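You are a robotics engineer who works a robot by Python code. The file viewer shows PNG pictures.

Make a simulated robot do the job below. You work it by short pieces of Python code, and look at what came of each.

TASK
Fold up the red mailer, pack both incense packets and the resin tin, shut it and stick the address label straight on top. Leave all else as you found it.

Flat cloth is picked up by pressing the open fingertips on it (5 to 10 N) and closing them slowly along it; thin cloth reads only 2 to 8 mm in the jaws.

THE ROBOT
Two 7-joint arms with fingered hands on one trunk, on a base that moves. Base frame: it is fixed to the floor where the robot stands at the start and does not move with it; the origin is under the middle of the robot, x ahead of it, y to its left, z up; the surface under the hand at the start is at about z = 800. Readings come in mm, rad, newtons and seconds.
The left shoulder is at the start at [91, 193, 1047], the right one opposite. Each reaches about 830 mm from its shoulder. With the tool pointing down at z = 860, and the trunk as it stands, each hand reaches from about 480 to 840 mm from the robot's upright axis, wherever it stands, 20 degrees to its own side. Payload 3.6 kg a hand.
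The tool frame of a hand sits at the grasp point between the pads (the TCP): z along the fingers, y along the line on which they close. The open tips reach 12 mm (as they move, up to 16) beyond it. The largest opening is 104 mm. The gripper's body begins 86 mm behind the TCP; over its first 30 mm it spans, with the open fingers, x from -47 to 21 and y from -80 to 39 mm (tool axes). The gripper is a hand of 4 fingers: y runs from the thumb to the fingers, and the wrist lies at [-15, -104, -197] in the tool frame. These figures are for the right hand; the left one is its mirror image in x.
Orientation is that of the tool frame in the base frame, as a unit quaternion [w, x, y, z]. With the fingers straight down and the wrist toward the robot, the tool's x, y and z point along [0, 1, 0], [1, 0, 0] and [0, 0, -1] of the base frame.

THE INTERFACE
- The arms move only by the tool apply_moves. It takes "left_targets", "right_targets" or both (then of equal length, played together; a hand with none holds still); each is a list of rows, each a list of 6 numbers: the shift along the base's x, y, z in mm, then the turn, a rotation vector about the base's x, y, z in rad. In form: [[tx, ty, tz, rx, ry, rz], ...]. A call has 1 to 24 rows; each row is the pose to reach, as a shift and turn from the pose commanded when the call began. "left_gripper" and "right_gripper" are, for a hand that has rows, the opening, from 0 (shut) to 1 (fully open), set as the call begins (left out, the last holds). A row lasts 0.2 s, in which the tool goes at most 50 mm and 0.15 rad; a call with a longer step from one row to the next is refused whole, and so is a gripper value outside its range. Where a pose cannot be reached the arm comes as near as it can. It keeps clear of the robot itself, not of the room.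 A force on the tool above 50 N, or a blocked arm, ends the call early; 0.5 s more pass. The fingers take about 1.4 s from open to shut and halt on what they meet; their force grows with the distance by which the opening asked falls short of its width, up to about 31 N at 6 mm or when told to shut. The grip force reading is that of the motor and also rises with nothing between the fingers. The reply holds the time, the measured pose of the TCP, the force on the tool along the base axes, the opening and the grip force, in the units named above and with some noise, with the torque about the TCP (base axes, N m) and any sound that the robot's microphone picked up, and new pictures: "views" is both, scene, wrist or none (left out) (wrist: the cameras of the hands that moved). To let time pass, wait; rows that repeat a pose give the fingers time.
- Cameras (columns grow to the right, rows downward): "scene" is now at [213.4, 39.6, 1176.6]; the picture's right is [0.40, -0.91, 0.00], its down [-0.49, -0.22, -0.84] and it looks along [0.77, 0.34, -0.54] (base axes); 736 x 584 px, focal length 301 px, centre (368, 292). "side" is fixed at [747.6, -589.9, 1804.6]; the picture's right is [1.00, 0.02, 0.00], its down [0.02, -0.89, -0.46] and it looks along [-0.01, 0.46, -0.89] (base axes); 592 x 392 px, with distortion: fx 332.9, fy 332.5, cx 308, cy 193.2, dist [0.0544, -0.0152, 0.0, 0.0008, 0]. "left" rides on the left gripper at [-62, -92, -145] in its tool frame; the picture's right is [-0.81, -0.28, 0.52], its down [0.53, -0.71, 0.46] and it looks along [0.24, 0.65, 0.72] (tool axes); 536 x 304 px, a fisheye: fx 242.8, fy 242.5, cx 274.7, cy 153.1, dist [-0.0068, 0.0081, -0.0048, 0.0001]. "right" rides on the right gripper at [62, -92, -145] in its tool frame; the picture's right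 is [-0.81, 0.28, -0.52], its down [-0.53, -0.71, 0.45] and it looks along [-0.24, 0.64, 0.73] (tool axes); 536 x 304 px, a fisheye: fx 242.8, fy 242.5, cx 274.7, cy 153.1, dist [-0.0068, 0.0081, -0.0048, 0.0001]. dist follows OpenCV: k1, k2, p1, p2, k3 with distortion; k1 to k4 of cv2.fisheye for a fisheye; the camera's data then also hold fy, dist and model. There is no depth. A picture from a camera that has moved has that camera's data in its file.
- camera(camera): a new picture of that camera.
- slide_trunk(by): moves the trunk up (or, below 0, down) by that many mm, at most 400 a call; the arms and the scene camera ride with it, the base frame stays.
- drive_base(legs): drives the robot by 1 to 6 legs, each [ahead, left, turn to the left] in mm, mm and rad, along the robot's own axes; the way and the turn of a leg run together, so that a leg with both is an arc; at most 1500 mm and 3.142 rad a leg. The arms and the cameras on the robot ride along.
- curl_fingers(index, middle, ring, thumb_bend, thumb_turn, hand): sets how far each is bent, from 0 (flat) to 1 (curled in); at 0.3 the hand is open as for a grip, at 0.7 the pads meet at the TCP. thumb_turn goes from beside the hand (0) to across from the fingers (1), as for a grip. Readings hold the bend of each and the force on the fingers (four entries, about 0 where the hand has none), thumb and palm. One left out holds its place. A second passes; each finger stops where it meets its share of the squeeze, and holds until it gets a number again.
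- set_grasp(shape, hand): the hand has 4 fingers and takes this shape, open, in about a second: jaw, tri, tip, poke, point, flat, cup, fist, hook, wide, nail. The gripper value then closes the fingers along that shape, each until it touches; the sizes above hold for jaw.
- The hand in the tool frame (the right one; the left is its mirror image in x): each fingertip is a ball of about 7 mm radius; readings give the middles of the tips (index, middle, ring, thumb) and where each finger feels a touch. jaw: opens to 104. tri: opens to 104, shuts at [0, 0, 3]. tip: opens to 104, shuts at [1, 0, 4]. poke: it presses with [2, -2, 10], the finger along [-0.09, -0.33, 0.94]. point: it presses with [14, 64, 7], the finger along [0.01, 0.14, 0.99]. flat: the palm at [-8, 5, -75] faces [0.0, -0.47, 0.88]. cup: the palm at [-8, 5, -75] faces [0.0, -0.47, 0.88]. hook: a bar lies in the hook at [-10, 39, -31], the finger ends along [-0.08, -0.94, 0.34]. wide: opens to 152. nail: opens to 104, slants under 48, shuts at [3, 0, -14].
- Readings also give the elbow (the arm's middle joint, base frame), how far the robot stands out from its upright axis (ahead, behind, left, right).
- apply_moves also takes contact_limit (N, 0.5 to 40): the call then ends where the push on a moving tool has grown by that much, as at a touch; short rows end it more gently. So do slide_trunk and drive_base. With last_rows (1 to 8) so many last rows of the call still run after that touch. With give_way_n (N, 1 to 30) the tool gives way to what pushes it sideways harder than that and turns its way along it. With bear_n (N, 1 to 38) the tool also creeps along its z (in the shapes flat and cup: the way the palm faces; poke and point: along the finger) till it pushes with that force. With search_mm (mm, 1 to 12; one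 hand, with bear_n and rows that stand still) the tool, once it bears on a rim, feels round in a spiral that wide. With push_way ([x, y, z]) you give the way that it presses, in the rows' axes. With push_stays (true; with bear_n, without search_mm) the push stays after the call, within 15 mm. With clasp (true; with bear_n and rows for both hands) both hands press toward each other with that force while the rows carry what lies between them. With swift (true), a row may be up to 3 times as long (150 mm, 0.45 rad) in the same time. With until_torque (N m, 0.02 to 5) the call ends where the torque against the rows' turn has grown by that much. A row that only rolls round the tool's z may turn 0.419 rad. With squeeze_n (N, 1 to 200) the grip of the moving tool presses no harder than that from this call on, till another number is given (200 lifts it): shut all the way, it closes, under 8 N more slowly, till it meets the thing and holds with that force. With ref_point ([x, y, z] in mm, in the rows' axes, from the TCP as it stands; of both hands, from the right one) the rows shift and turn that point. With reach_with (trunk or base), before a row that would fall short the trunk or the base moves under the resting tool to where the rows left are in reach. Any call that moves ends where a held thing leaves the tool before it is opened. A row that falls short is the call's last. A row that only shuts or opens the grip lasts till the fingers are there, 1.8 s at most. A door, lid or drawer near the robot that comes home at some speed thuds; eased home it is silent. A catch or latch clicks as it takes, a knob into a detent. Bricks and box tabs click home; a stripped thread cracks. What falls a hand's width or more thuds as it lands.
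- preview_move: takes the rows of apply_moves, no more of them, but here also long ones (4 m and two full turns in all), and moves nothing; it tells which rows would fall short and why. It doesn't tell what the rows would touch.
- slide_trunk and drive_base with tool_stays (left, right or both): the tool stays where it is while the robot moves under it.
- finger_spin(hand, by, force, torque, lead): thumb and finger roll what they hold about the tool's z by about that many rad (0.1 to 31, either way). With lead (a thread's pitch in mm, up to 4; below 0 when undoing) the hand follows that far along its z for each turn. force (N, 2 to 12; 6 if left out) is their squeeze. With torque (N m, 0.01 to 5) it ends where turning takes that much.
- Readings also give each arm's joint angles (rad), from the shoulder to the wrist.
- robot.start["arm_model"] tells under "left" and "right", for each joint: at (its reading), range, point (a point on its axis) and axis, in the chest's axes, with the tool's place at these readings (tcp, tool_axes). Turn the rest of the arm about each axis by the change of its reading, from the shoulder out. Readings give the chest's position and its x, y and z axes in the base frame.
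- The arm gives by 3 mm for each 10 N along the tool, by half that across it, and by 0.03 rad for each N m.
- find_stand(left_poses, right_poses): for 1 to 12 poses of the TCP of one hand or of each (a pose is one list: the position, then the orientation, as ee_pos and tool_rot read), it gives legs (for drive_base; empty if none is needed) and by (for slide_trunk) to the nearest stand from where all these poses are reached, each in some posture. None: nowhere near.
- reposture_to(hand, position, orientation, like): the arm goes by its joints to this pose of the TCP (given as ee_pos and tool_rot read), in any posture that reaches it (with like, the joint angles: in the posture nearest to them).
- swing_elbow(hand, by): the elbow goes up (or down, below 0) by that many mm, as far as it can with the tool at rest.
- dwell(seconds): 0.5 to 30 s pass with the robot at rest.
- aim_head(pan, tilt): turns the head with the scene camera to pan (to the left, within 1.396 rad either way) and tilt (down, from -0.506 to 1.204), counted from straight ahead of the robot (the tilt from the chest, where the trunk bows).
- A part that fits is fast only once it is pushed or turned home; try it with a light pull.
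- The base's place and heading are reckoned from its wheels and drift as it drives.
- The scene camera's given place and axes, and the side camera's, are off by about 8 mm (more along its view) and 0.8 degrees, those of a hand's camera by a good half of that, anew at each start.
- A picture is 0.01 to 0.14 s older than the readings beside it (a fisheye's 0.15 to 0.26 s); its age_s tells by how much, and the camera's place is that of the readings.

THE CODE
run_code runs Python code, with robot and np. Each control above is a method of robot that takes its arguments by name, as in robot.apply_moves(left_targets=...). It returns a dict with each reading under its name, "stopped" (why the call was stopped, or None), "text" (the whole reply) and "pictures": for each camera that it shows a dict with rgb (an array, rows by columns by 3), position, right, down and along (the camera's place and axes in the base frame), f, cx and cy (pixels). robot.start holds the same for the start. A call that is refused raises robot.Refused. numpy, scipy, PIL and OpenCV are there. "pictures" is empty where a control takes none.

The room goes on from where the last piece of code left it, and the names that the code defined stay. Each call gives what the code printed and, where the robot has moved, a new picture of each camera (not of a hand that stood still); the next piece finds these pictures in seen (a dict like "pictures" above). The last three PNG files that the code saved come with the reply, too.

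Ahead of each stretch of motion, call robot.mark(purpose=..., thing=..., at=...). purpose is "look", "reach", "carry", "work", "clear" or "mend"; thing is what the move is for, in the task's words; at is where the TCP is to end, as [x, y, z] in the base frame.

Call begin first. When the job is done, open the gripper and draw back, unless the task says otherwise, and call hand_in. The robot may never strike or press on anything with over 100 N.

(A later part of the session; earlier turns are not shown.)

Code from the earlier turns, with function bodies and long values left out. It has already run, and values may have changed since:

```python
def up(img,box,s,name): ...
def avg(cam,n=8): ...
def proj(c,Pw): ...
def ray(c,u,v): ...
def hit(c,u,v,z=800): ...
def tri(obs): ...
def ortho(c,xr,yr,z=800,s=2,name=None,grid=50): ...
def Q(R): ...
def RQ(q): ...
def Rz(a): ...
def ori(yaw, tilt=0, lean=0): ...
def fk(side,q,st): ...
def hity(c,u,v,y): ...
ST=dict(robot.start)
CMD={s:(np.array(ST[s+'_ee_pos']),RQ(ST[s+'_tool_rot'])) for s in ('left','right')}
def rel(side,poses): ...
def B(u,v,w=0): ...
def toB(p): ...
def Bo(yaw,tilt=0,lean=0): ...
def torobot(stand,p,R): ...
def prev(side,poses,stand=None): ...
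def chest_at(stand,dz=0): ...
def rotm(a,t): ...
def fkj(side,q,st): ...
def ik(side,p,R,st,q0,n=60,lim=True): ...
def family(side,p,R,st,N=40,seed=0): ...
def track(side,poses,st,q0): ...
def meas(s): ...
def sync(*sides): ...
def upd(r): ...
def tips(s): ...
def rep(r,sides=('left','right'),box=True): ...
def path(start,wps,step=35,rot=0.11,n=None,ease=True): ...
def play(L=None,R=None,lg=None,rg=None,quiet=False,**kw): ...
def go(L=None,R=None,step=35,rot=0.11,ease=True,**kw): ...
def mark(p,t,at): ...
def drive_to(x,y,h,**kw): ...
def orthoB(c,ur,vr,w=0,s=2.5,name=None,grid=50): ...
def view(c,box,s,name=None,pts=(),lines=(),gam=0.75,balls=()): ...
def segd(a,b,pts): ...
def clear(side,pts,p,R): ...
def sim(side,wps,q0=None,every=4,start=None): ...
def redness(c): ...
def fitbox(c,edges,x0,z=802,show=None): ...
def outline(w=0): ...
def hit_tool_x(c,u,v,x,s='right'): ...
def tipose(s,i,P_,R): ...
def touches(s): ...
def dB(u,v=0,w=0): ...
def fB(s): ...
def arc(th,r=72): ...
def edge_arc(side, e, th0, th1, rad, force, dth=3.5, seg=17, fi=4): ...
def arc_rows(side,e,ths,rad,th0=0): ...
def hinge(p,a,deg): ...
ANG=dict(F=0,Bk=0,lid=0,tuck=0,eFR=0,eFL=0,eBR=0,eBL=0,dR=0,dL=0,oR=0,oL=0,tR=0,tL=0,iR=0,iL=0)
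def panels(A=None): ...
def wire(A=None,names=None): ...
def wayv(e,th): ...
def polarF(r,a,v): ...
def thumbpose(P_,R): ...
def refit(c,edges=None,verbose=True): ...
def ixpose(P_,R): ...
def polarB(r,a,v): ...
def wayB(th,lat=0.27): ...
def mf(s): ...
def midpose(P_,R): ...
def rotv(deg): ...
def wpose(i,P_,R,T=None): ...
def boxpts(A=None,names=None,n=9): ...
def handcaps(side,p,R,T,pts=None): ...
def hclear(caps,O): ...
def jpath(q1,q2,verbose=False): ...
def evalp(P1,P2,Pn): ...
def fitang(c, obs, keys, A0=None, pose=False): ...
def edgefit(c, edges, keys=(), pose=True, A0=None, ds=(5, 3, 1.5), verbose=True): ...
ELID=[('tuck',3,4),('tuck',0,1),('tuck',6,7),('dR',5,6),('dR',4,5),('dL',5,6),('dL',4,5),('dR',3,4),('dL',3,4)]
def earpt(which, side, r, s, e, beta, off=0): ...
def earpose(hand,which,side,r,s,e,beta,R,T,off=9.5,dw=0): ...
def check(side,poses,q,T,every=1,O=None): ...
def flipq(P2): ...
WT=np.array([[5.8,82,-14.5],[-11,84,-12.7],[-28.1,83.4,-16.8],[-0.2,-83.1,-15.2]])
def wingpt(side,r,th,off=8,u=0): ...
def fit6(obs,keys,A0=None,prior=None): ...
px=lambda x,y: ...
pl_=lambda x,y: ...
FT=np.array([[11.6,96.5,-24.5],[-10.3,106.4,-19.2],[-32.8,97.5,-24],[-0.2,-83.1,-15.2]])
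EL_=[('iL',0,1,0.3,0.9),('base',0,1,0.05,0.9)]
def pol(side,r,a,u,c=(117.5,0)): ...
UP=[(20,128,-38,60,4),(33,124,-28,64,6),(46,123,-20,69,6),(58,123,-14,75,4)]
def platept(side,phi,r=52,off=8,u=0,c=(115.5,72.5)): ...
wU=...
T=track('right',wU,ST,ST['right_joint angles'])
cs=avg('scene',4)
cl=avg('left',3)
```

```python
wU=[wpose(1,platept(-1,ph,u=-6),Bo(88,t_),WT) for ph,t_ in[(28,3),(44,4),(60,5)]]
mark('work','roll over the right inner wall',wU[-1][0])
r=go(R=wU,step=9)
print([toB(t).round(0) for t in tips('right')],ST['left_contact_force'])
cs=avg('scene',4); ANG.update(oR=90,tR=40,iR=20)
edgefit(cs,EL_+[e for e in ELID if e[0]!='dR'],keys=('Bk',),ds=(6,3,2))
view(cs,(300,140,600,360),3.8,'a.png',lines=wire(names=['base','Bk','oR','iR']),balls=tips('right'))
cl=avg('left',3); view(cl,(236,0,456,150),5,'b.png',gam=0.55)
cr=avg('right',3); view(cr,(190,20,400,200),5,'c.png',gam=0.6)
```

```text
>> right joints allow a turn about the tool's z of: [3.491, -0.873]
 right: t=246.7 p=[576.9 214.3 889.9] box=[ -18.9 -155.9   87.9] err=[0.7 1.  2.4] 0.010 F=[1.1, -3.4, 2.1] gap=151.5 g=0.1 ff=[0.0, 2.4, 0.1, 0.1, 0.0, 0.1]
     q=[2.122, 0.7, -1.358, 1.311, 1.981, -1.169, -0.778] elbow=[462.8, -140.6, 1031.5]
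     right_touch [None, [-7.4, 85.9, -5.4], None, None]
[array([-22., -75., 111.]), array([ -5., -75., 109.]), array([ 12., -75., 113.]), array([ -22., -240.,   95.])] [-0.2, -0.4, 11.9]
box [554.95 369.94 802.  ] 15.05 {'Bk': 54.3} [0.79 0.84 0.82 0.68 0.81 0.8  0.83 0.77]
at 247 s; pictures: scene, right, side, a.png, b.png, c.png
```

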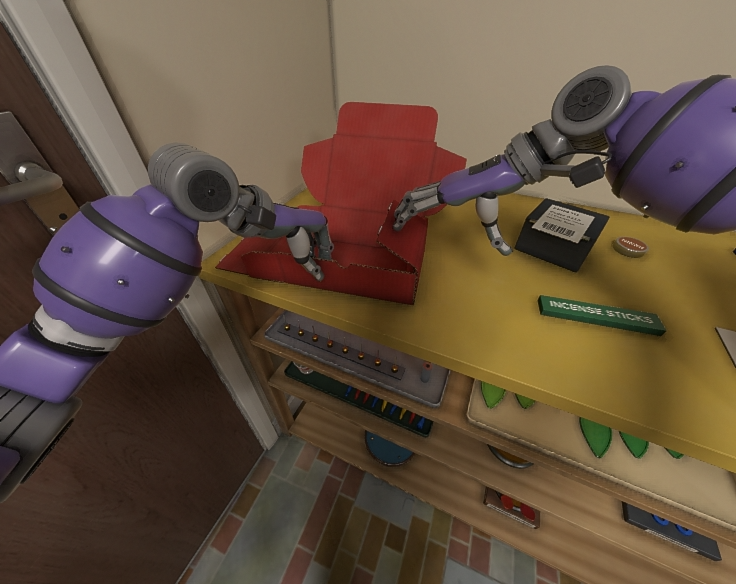

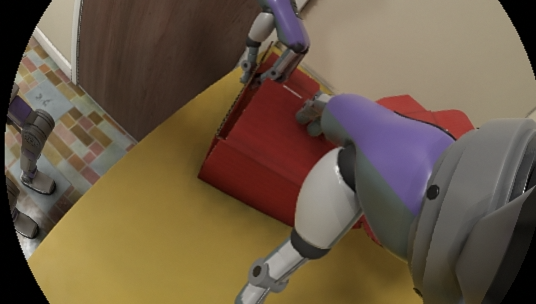

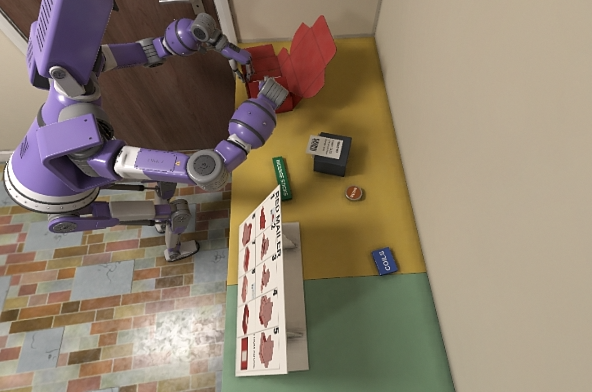

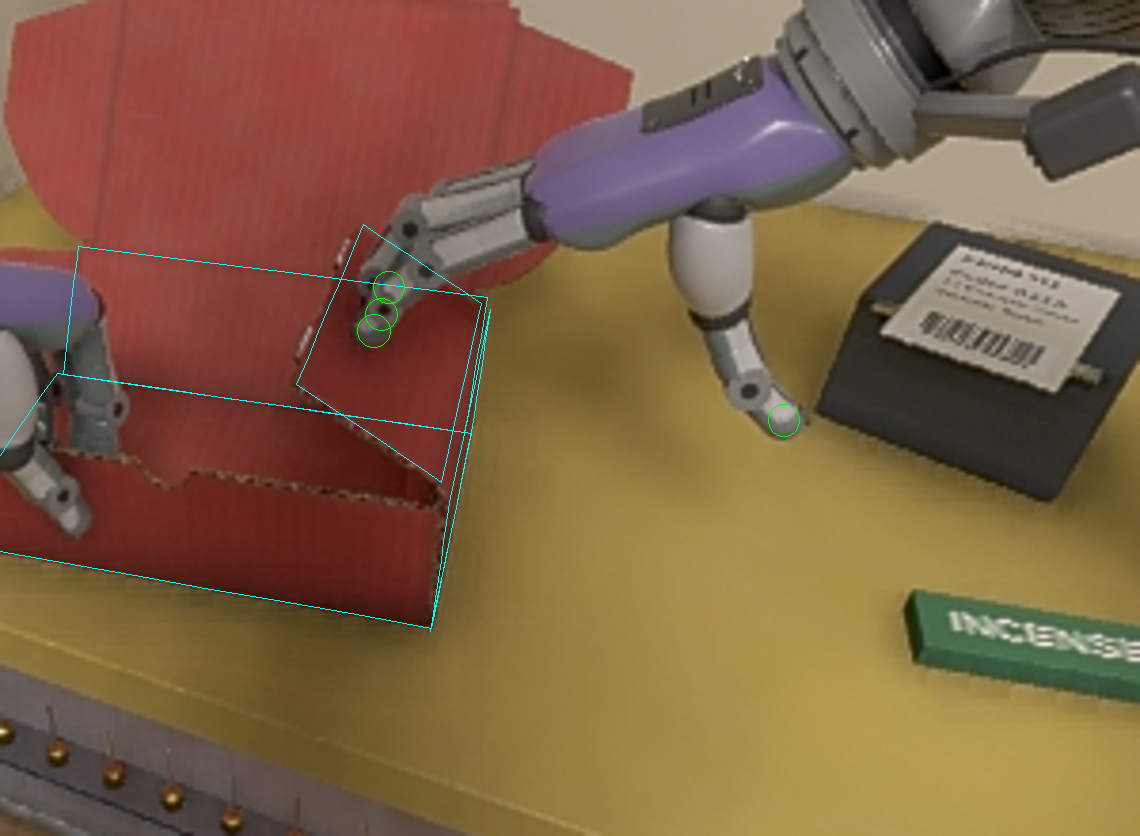

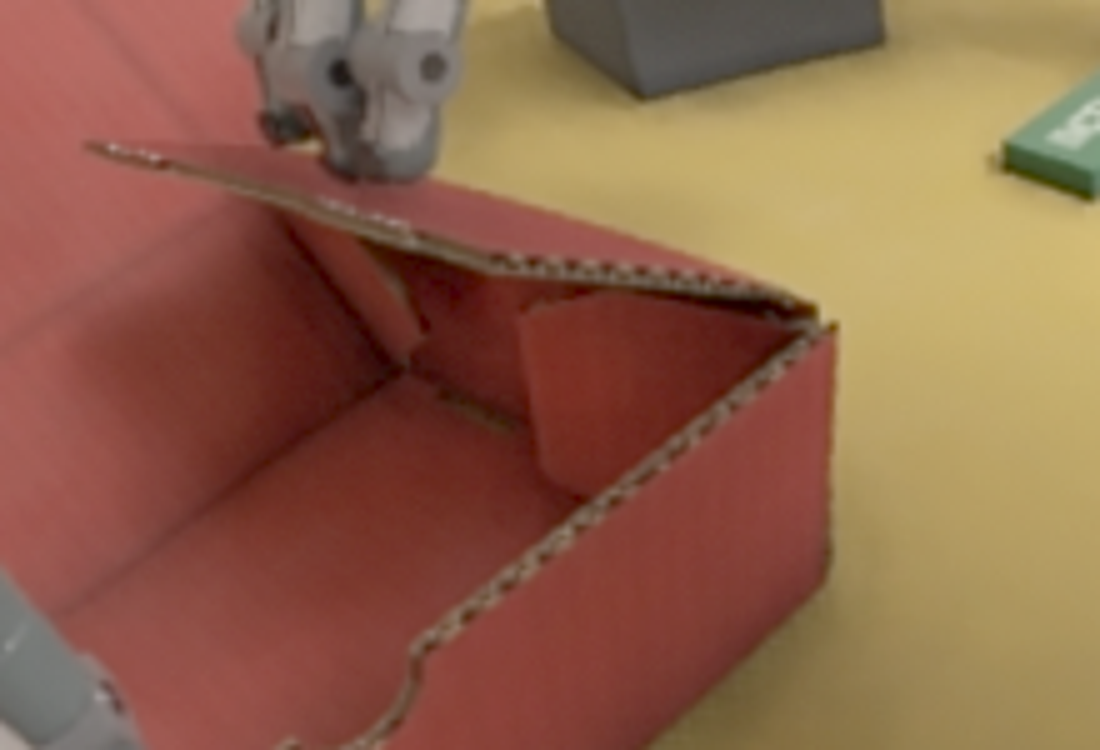

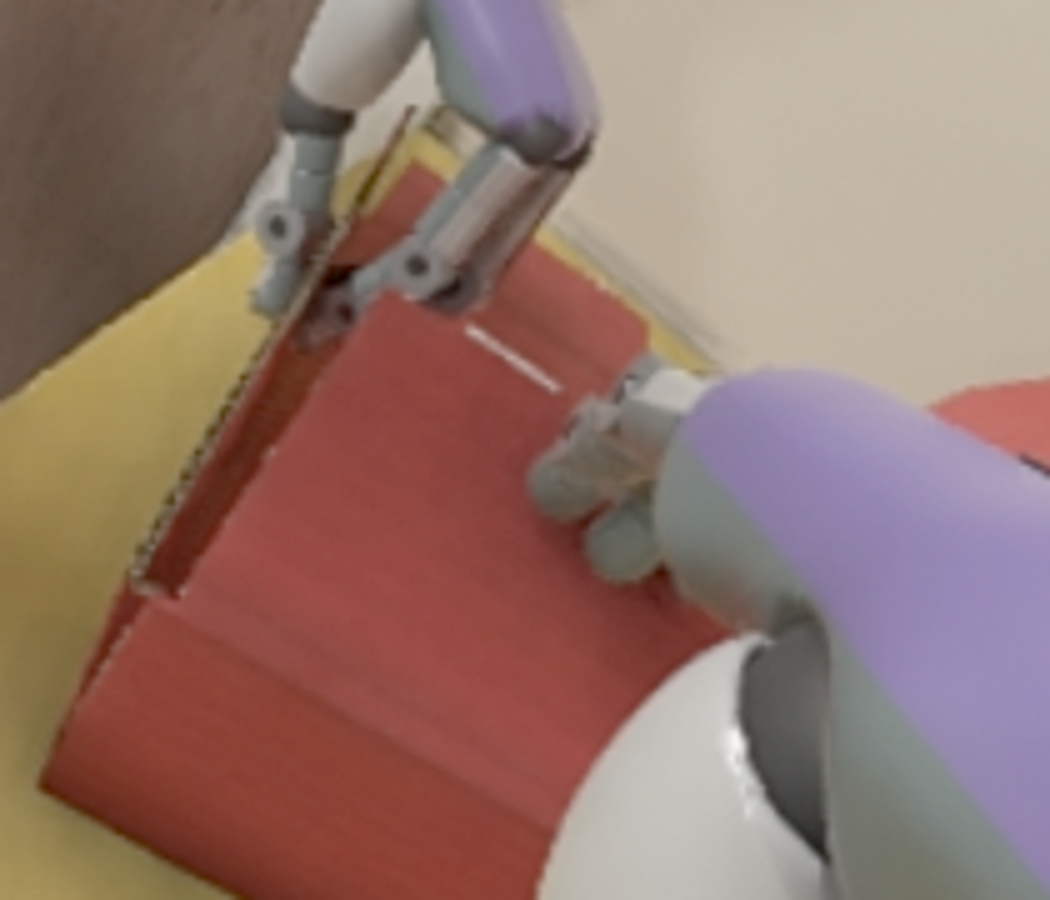

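```python
HK=np.array([10,39,-31.])
def lidpt(s,a,v,beta=None):
    b=np.radians(a+2 if beta is None else beta); a=np.radians(a)
    return B(75+71*np.cos(b)+(s-71)*np.cos(a),v,71*np.sin(b)+(s-71)*np.sin(a))
x,y,hd=ST['robot x, y, heading']; hd=np.degrees(hd)
print(x,y,hd,ST['chest position'])
for fw,turn in [(0,0),(45,0),(60,0),(40,-6),(30,-10)]:
    st=chest_at((x+fw*np.cos(np.radians(hd)),y+fw*np.sin(np.radians(hd)),hd+turn))
    q,pts,ok=ik('right',*CMD['right'],st,ST['right_joint angles']); print(fw,turn,'R',ok,q,pts[3].round(0),clear('right',pts,*CMD['right'])['card'])
    for tl in (35,48):
        R_=Bo(0,tl); P_=(lidpt(281,52,25)+dB(25,0,12)-R_@HK,R_)
        q,pts,ok=ik('left',*P_,st,ST['left_joint angles']); print('   L',tl,ok,q,pts[3].round(0),round(np.linalg.norm(pts[5]-pts[1])))
```

```text
-17.6 30.6 27.501974166279513 [46.3, 61.8, 1057.6]
0 0 R True [ 2.12  0.7  -1.36  1.33  1.97 -1.16 -0.77] [ 461. -142. 1036.] 94
   L 35 False [ 2.26 -0.03 -2.09  0.36  1.63 -0.27  0.52] [ 275.  324. 1040.] 602
   L 48 False [ 2.23 -0.19 -1.67  0.04  0.44 -0.02  1.24] [ 262.  360. 1061.] 598
45 0 R True [ 2.11  0.83 -1.37  1.58  1.94 -1.1  -0.65] [ 493. -160. 1036.] 60
   L 35 False [ 2.26 -0.08 -1.66  0.3   1.26 -0.39  0.45] [ 319.  325. 1066.] 602
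   L 48 False [ 2.1  -0.18 -0.58  0.19  0.18 -0.17  0.38] [ 316.  340. 1044.] 603
60 0 R True [ 2.11  0.87 -1.38  1.66  1.93 -1.09 -0.61] [ 503. -165. 1036.] 50
   L 35 True [ 2.08 -0.09 -0.67  0.48  0.39 -0.61  0.3 ] [ 322.  370. 1036.] 597
   L 48 True [ 1.92 -0.07 -0.57  0.63  0.06 -0.4   0.47] [315. 375. 988.] 589
40 -6 R True [ 2.13  0.64 -1.38  1.45  1.95 -1.13 -0.7 ] [ 480. -153. 1036.] 74
   L 35 True [ 2.06  0.03 -0.62  0.52  0.39 -0.62  0.27] [ 324.  368. 1031.] 595
   L 48 True [ 1.91  0.04 -0.52  0.66  0.1  -0.41  0.42] [316. 371. 984.] 587
30 -10 R True [ 2.13  0.49 -1.38  1.3   1.96 -1.16 -0.76] [ 464. -143. 1036.] 91
   L 35 True [ 2.03  0.13 -0.59  0.59  0.38 -0.66  0.26] [ 326.  370. 1021.] 591
   L 48 True [ 1.88  0.13 -0.48  0.71  0.11 -0.43  0.39] [318. 371. 977.] 583
at 247 s; pictures: none, as the robot has not moved
```

```python
wU=[wpose(1,platept(-1,71,u=-6),Bo(88,5),WT)]
mark('work','roll over the right inner wall',wU[-1][0])
r=go(R=wU,step=5)
sync('left'); L0=CMD['left']; pb=toB(L0[0])
up1=(B(pb[0]-2,pb[1],pb[2]+9),L0[1])
mark('clear','front wall of the red mailer',B(-70,50,175))
r=play(L=[up1,up1,up1],lg=0.35,quiet=True); rep(r)
cl=avg('left',3); view(cl,(236,0,456,150),5,'b.png',gam=0.55)
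cs=avg('scene',4); edgefit(cs,EL_+[e for e in ELID if e[0]!='dR'],keys=('Bk',),ds=(6,3,2))
view(cs,(300,140,600,360),3.8,'a.png',lines=wire({'tR':55,'iR':16},names=['base','Bk','oR','iR','F']))
```

```text
>> right joints allow a turn about the tool's z of: [3.491, -0.873]
 right: t=247.8 p=[575.6 218.6 881.3] box=[ -19.4 -151.5   79.3] err=[ 0.6 -0.3  2.3] 0.013 F=[0.5, -2.7, 4.1] gap=151.7 g=0.0 ff=[0.0, 4.7, 0.0, 0.0, 0.1, 0.0]
     q=[2.107, 0.691, -1.358, 1.312, 1.972, -1.148, -0.78] elbow=[462.2, -133.5, 1031.4]
     right_touch [None, [-6.4, 88.5, -6.6], None, None]
  >> left joints allow a turn about the tool's z of: [1.92, -2.793]
 left: t=249.1 p=[468.  384.5 845. ] box=[-80.2  36.6  43. ] err=[ 0.7 -1.2 -7. ] 0.011 F=[-0.4, 0.0, -0.3] gap=32.9 g=0.0 ff=[0.1, 0.0, 0.0, 0.1, 0.0, 0.0]
     q=[1.477, 0.539, -0.572, 1.751, 0.988, -1.412, 0.281] elbow=[102.4, 472.4, 883.7]
     left_mean force [0.04, 0.56, 0.03]
 right: t=249.1 p=[576.3 219.7 880.7] box=[ -18.4 -150.6   78.7] err=[1.3 0.8 1.7] 0.014 F=[-0.1, -0.6, 2.3] gap=151.7 g=0.1 ff=[0.1, 3.1, 0.0, 0.0, 0.1, 0.0]
     q=[2.105, 0.691, -1.358, 1.314, 1.97, -1.147, -0.784] elbow=[462.2, -133.5, 1031.4]
     right_mean force [-0.42, -1.51, 3.24]
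     right_touch [None, [-7.1, 87.9, -7.0], None, None]
box [554.53 369.97 802.  ] 15.68 {'Bk': 55.3} [0.77 0.8  0.83 0.67 0.81 0.8  0.83 0.78]
at 249 s; pictures: scene, right, left, side, b.png, a.png
```

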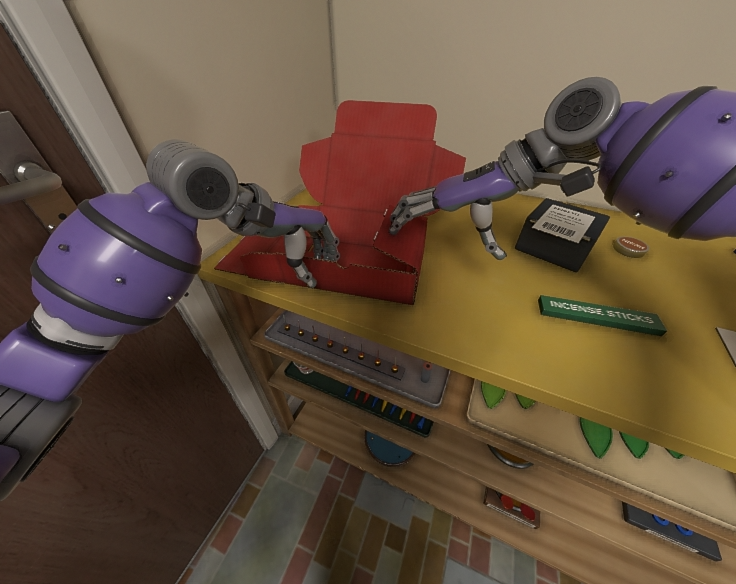

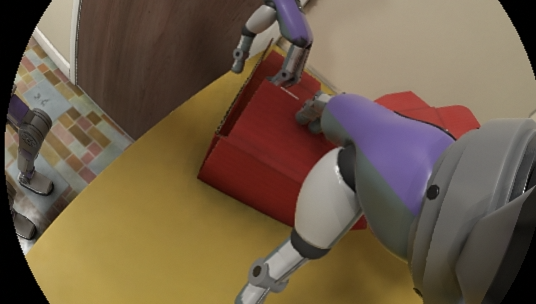

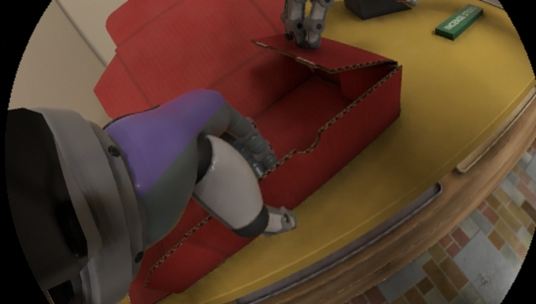

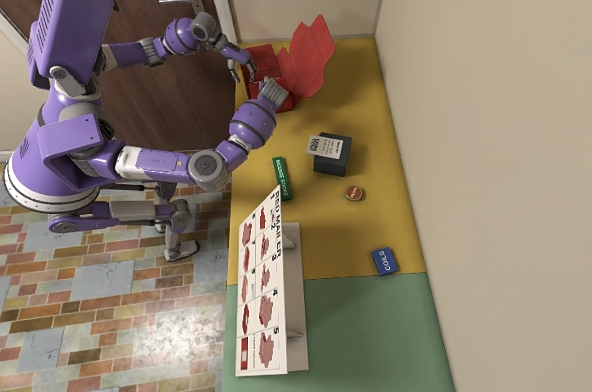

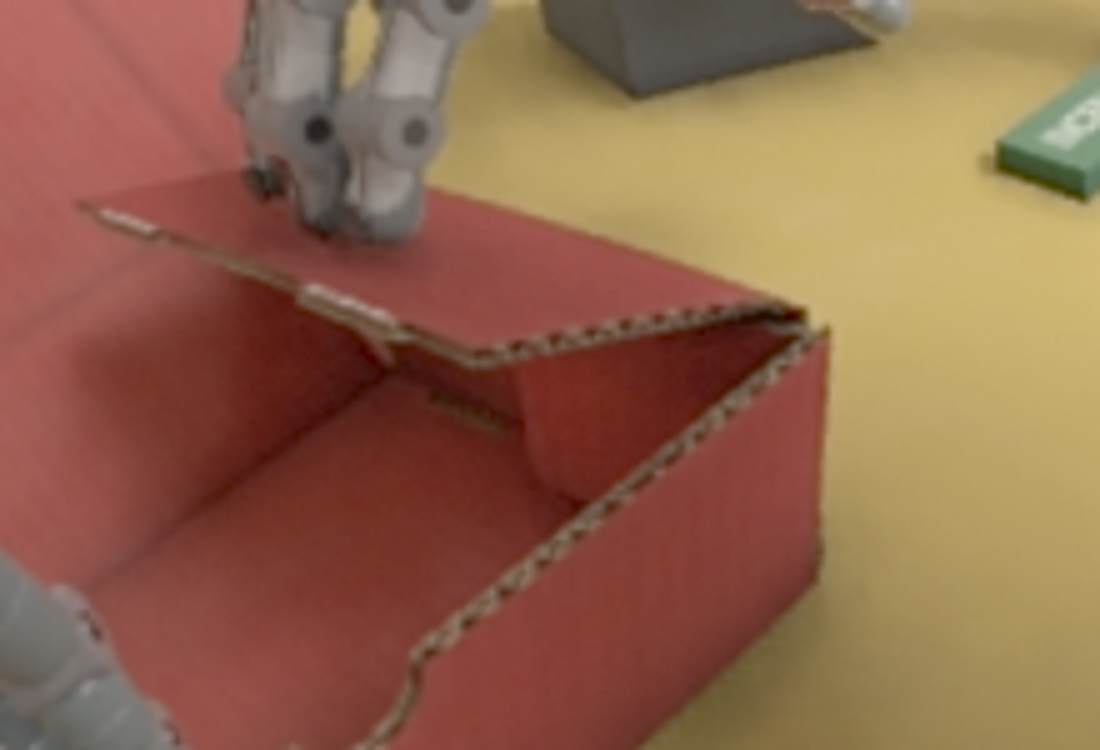

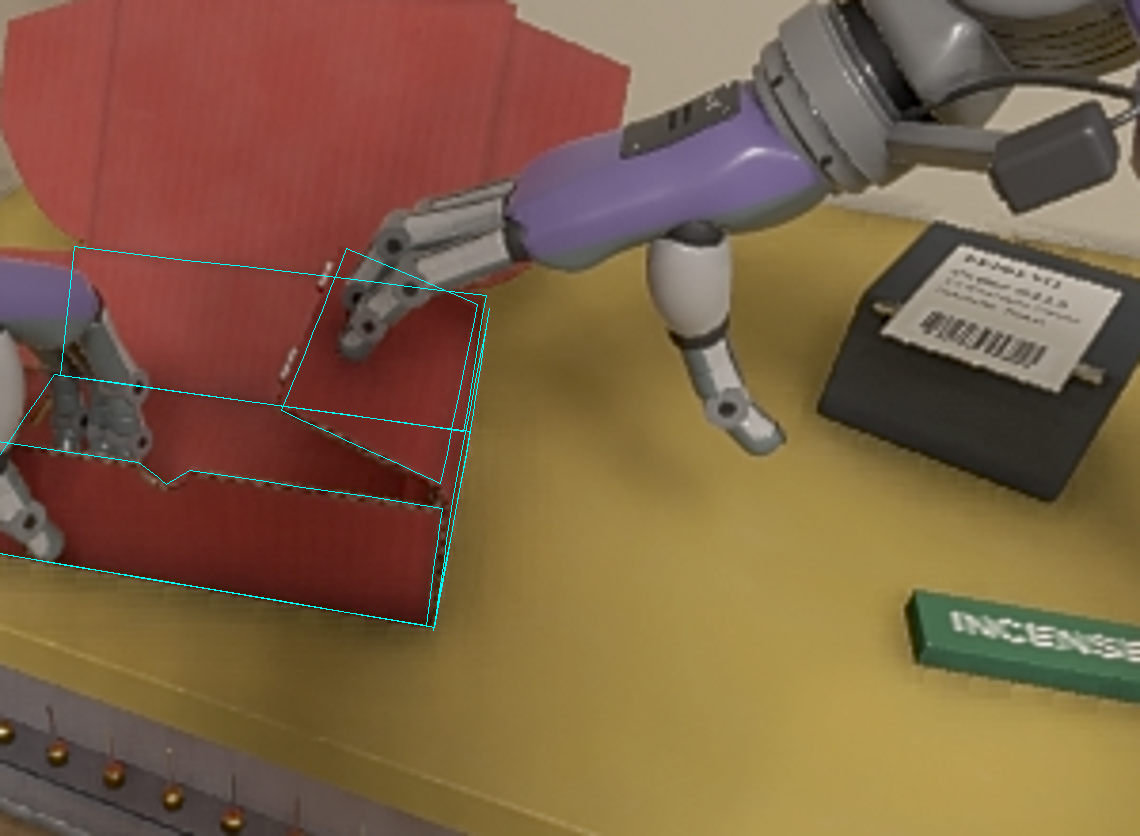

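```python
sync('left'); L0=CMD['left']
wl=[(B(-78,38,100),L0[1]),(B(-30,65,190),Bo(-2,22,-3)),(B(10,80,245),Bo(4,38,0))]
sim('left',wl,every=4)
mark('reach','lid of the red mailer',wl[-1][0])
r=go(L=wl)
r=upd(robot.set_grasp(shape='hook',hand='left')); print(ST['left_fingertips'],ST['left_bend'])
pR0=meas('right')[0]
r=upd(robot.drive_base(legs=[[55,0,-0.10]],tool_stays='right')); rep(r); print(ST['robot x, y, heading'],meas('right')[0]-pR0,ST['left_fingertips'],ST['left_bend']); sync('left','right')
cs=avg('scene',4); view(cs,(120,40,620,400),2.4,'a.png',lines=wire({'tR':55,'iR':16}),balls=tips('left'))
```

```text
0 True [ 1.52  0.53 -0.56  1.76  1.01 -1.46  0.3 ] el [111. 478. 895.] {'card': 592, 'handle': 64, 'block': 370, 'wall': 63, 'table': 96}
4 True [ 1.67  0.53 -0.56  1.84  0.82 -1.49  0.47] el [130. 485. 930.] {'card': 607, 'handle': 67, 'block': 404, 'wall': 57, 'table': 179}
8 True [ 1.73  0.49 -0.6   1.83  0.45 -1.34  0.58] el [146. 480. 942.] {'card': 613, 'handle': 63, 'block': 421, 'wall': 64, 'table': 228}
9 True [ 1.73  0.47 -0.6   1.82  0.38 -1.31  0.6 ] el [149. 478. 942.] {'card': 611, 'handle': 64, 'block': 421, 'wall': 67, 'table': 234}
  >> left joints allow a turn about the tool's z of: [2.443, -1.92]
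 left: t=252.3 p=[ 542.   451.1 1048.6] box=[  9.9  81.5 246.6] err=[-0.5  1.4  1.6] 0.001 F=[-0.4, 0.5, -0.3] gap=36.0 g=0.0 ff=[0.0, 0.0, 0.0, 0.1, 0.1, 0.0]
     q=[1.731, 0.468, -0.59, 1.82, 0.379, -1.312, 0.585] elbow=[150.2, 478.1, 939.9]
[[-8.3, 34.9, -14.5], [9.7, 40.0, -8.4], [28.2, 32.5, -13.4], [-49.3, 48.9, -42.7]] [0.57, 0.49, 0.55, 0.78, 0.15]
 left: t=255.9 p=[ 631.2  417.3 1048.8] box=[ 86.6  24.8 246.8] err=[ 88.7 -32.4   1.8] 0.099 F=[0.6, -0.3, -0.3] gap=40.2 g=0.1 ff=[0.0, 0.0, 0.0, 0.0, 0.1, 0.1]
     q=[1.73, 0.468, -0.59, 1.82, 0.379, -1.312, 0.585] elbow=[242.1, 481.1, 938.7]
 right: t=255.9 p=[577.8 220.  880. ] box=[ -18.1 -150.7   78. ] err=[2.8 1.1 1. ] 0.008 F=[-0.7, -1.0, 3.3] gap=151.7 g=0.0 ff=[0.0, 3.0, 0.0, 0.0, 0.0, 0.1]
     q=[2.114, 0.672, -1.393, 1.52, 1.936, -1.086, -0.661] elbow=[495.8, -154.3, 1031.5]
     right_touch [None, [-8.0, 87.1, -6.8], None, None]
[35.6, 51.2, 0.39] [ 1.3  0.4 -0.7] [[-8.2, 32.9, -16.4], [10.3, 37.1, -10.3], [28.2, 30.6, -15.8], [-49.7, 48.9, -42.6]] [0.59, 0.53, 0.58, 0.74, 0.13]
at 256 s; pictures: scene, left, side, a.png
```

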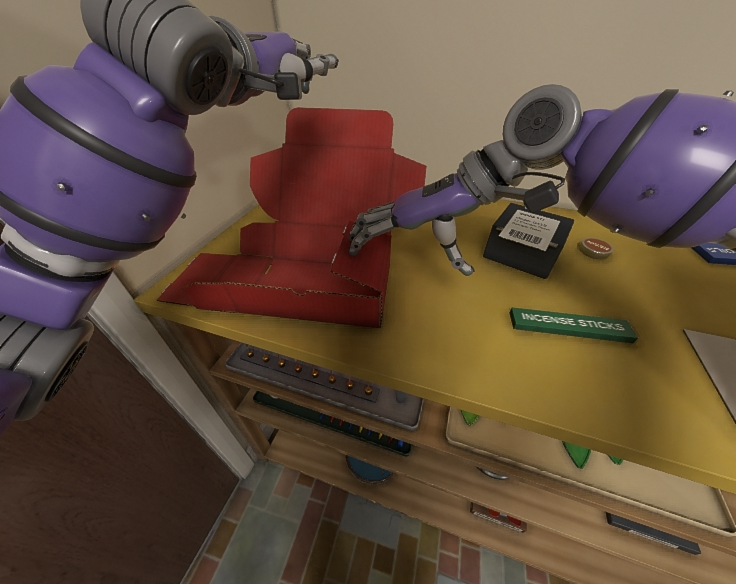

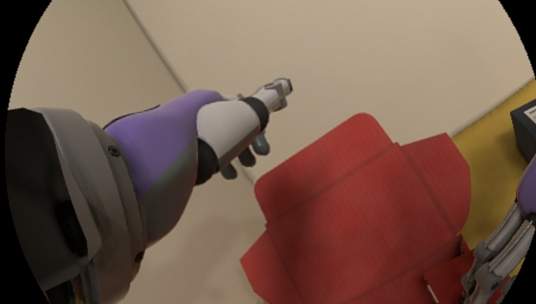

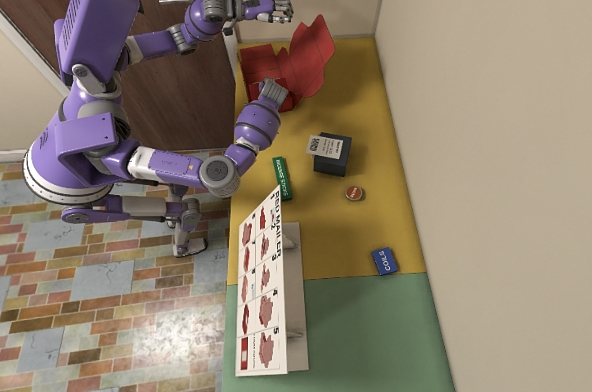

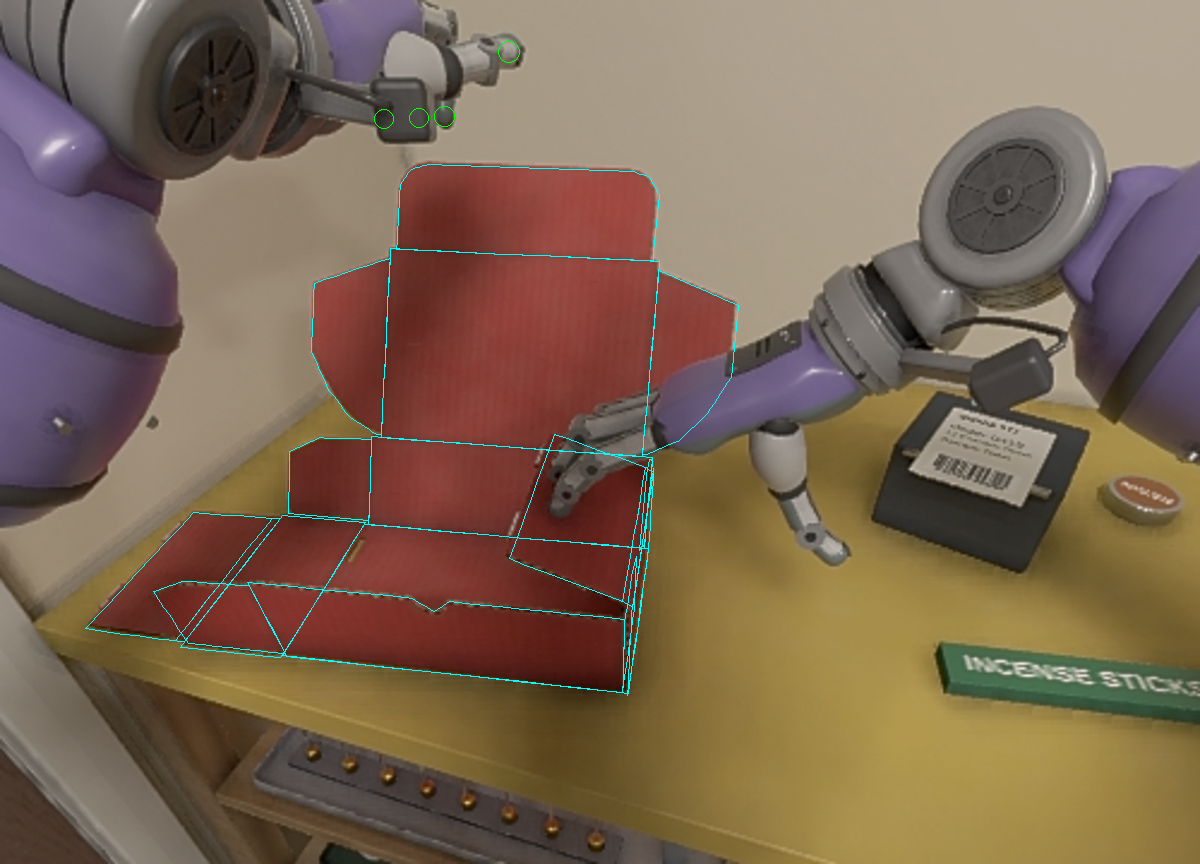

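```python
edgefit(cs,EL_+[e for e in ELID if e[0]!='dR'],keys=('Bk',),ds=(4,2))
HT=np.array(ST['left_fingertips'])
def hookpose(a,beta,du=8.5,dw=-12,tl=44,v=20,yaw=0):
    return wpose(1,lidpt(281,a,v,beta)+dB(du,0,dw),Bo(yaw,tl),HT)
b0=ANG['Bk']
wl=[hookpose(b0-2,b0,-15,30,42),hookpose(b0-2,b0,17,18),hookpose(b0-2,b0,15,-11)]
w2=[hookpose(a,a-min(4,(a-b0)*0.15)) for a in (58,66,74,82,88,93)]
sim('left',wl+w2,every=3)
```

```text
box [555.32 371.9  802.  ] 15.48 {'Bk': 55.3} [0.82 0.83 0.8  0.66 0.85 0.82 0.85 0.78]
0 True [ 1.75  0.43 -0.61  1.74  0.35 -1.25  0.57] el [253. 473. 944.] {'card': 562, 'handle': 71, 'block': 347, 'wall': 80, 'table': 183}
3 True [ 1.81  0.3  -0.65  1.38  0.26 -0.99  0.55] el [285. 442. 955.] {'card': 551, 'handle': 97, 'block': 319, 'wall': 114, 'table': 141}
6 True [ 1.77  0.24 -0.67  1.21  0.15 -0.79  0.58] el [292. 425. 943.] {'card': 549, 'handle': 117, 'block': 300, 'wall': 131, 'table': 114}
9 True [ 1.68  0.39 -0.62  1.72  0.19 -1.13  0.62] el [254. 460. 921.] {'card': 547, 'handle': 94, 'block': 322, 'wall': 93, 'table': 152}
12 True [ 1.6   0.48 -0.58  2.02  0.21 -1.32  0.67] el [227. 477. 908.] {'card': 548, 'handle': 87, 'block': 345, 'wall': 73, 'table': 152}
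at 256 s; pictures: none, as the robot has not moved
```

```python
mark('reach','lid of the red mailer',wl[-1][0])
r=go(L=wl,step=28); print([toB(t).round(0) for t in tips('left')])
if not r['stopped']:
    mark('work','hold the back wall upright',w2[-1][0])
    r=go(L=w2,step=22); rep(r,['right'])
cs=avg('scene',4); ANG.update(Bk=88,lid=4)
view(cs,(120,40,620,400),2.4,'a.png',lines=wire({'tR':55,'iR':16}),balls=tips('left'))
cl=avg('left',3); view(cl,(236,100,536,304),4,'b.png',gam=0.55)
```

```text
>> left joints allow a turn about the tool's z of: [0.524, -1.222]
 left: t=258.0 p=[784.1 444.2 982.5] box=[239.8   8.6 180.5] err=[ 3.4 -0.2 -1.9] 0.005 F=[0.5, 0.5, 0.7] gap=40.2 g=0.0 ff=[0.0, 0.0, 0.0, 0.0, 0.0, 0.0]
     q=[1.806, 0.183, -0.648, 1.052, 0.152, -0.702, 0.536] elbow=[307.3, 413.2, 949.6]
[array([252.,   0., 215.]), array([259.,  19., 214.]), array([251.,  37., 213.]), array([246., -41., 245.])]
  >> left joints allow a turn about the tool's z of: [3.84, -1.745]
 left: t=261.3 p=[ 603.   395.8 1037.5] box=[ 52.3  10.3 235.5] err=[-2.   0.1 -0. ] 0.005 F=[0.0, 0.0, 0.1] gap=40.2 g=0.1 ff=[0.0, 0.0, 0.7, 0.1, 0.0, 0.1]
     q=[1.593, 0.475, -0.571, 2.026, 0.211, -1.335, 0.658] elbow=[227.3, 477.0, 906.0]
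     left_touch [None, None, [28.1, 26.2, -19.8], None]
  >> left joints allow a turn about the tool's z of: [3.84, -1.745]
 right: t=261.3 p=[578.  220.9 878.6] box=[ -18.4 -151.6   76.6] err=[ 0.2  0.9 -1.4] 0.007 F=[-0.8, 0.3, 2.2] gap=151.6 g=0.1 ff=[0.1, 1.6, 0.0, 0.0, 0.0, 0.0]
     q=[2.112, 0.675, -1.389, 1.522, 1.937, -1.084, -0.663] elbow=[493.6, -154.3, 1028.7]
     right_touch [None, [-7.0, 88.2, -6.1], None, None]
at 261 s; pictures: scene, left, side, a.png, b.png
```

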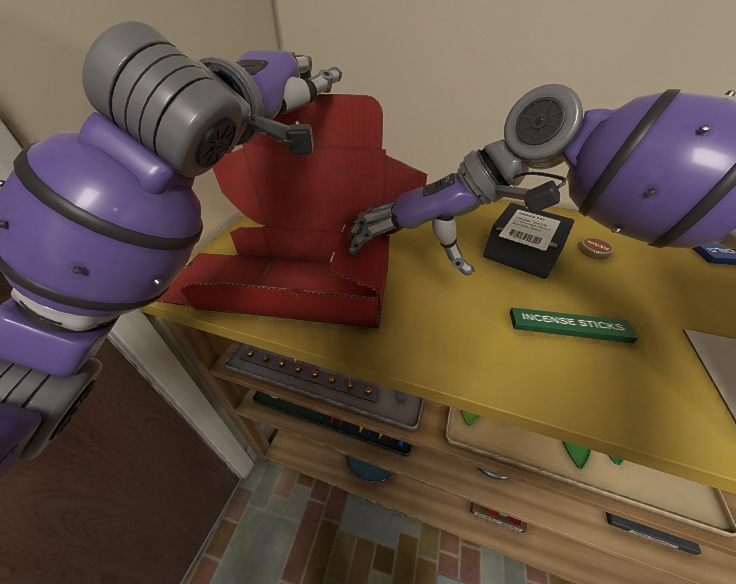

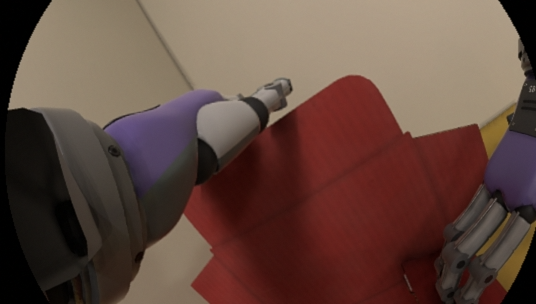

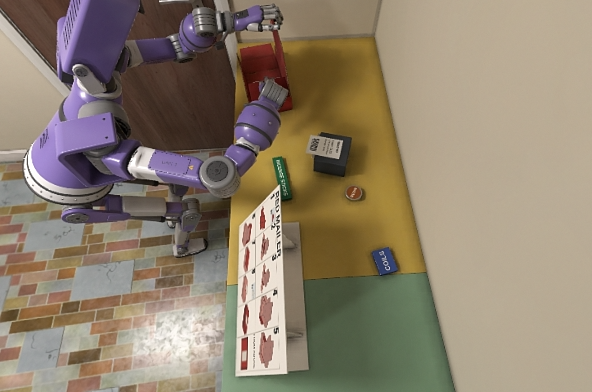

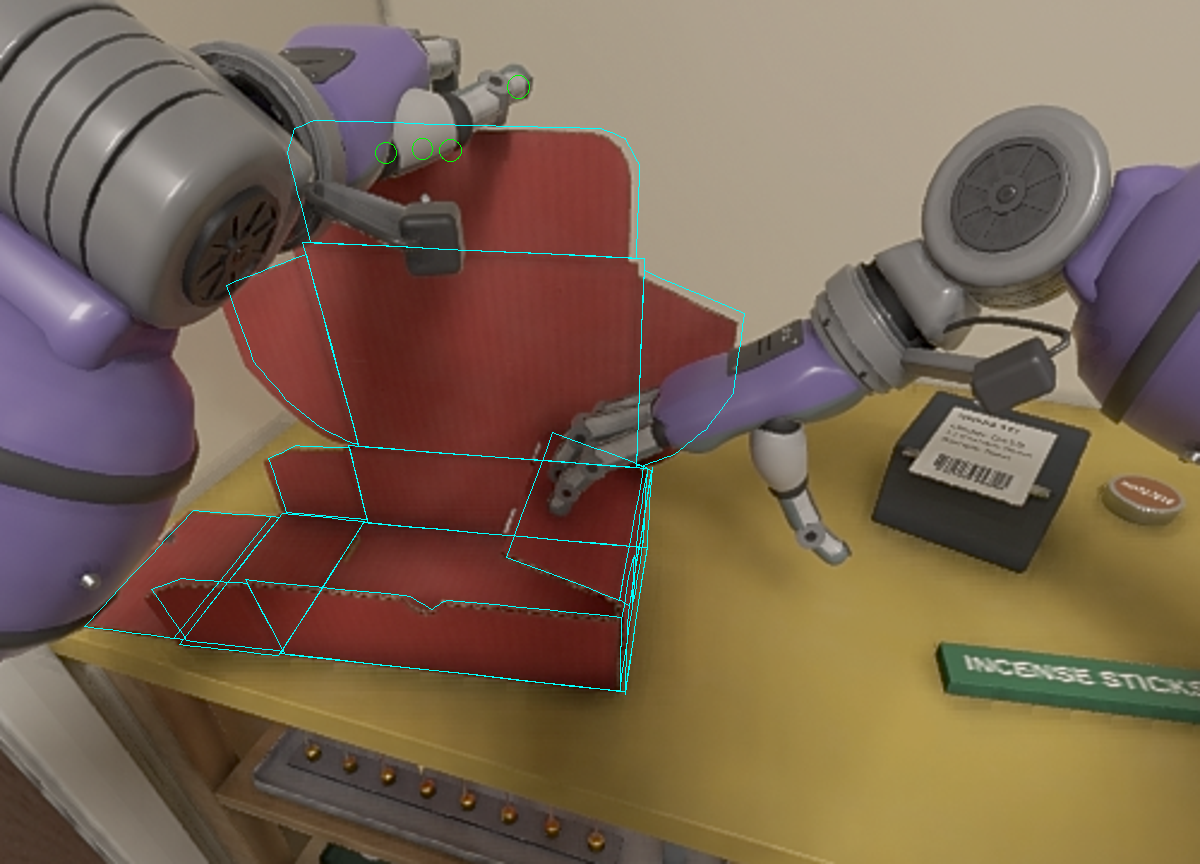

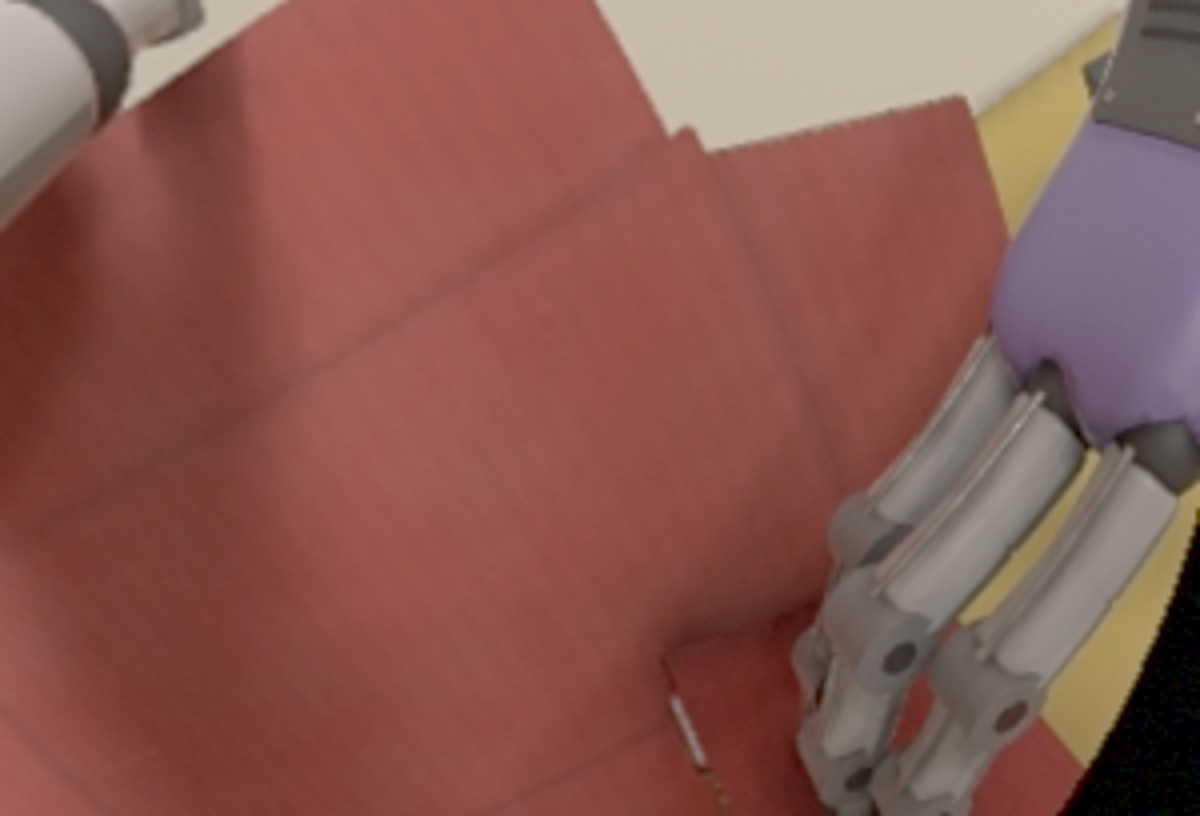

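```python
cs=avg('scene',10)
edgefit(cs,[('base',0,1,0.05,0.9),('iL',2,3,0.1,0.9),('oL',2,3,0.1,0.6),('oR',1,2,0.1,0.9),('eBL',3,4),('eBL',1,2),('dL',3,4),('dL',2,3),('dR',5,6),('tuck',0,1),('tuck',3,4,0.05,0.4)],keys=('Bk','lid'),ds=(4,2,1.5))
view(cs,(300,190,440,340),7,'a.png',gam=0.5)
cd=avg('side',10); view(cd,(230,30,310,120),11,'b.png',gam=0.55)
cr=avg('right',6); view(cr,(180,40,400,240),5,'c.png',gam=0.55)
```

```text
box [552.61 375.18 802.  ] 15.04 {'Bk': 90.9, 'lid': 3.2} [0.76 0.69 0.   0.1  0.74 0.7  0.74 0.74 0.52 0.76 0.69]
at 261 s; pictures: a.png, b.png, c.png
```

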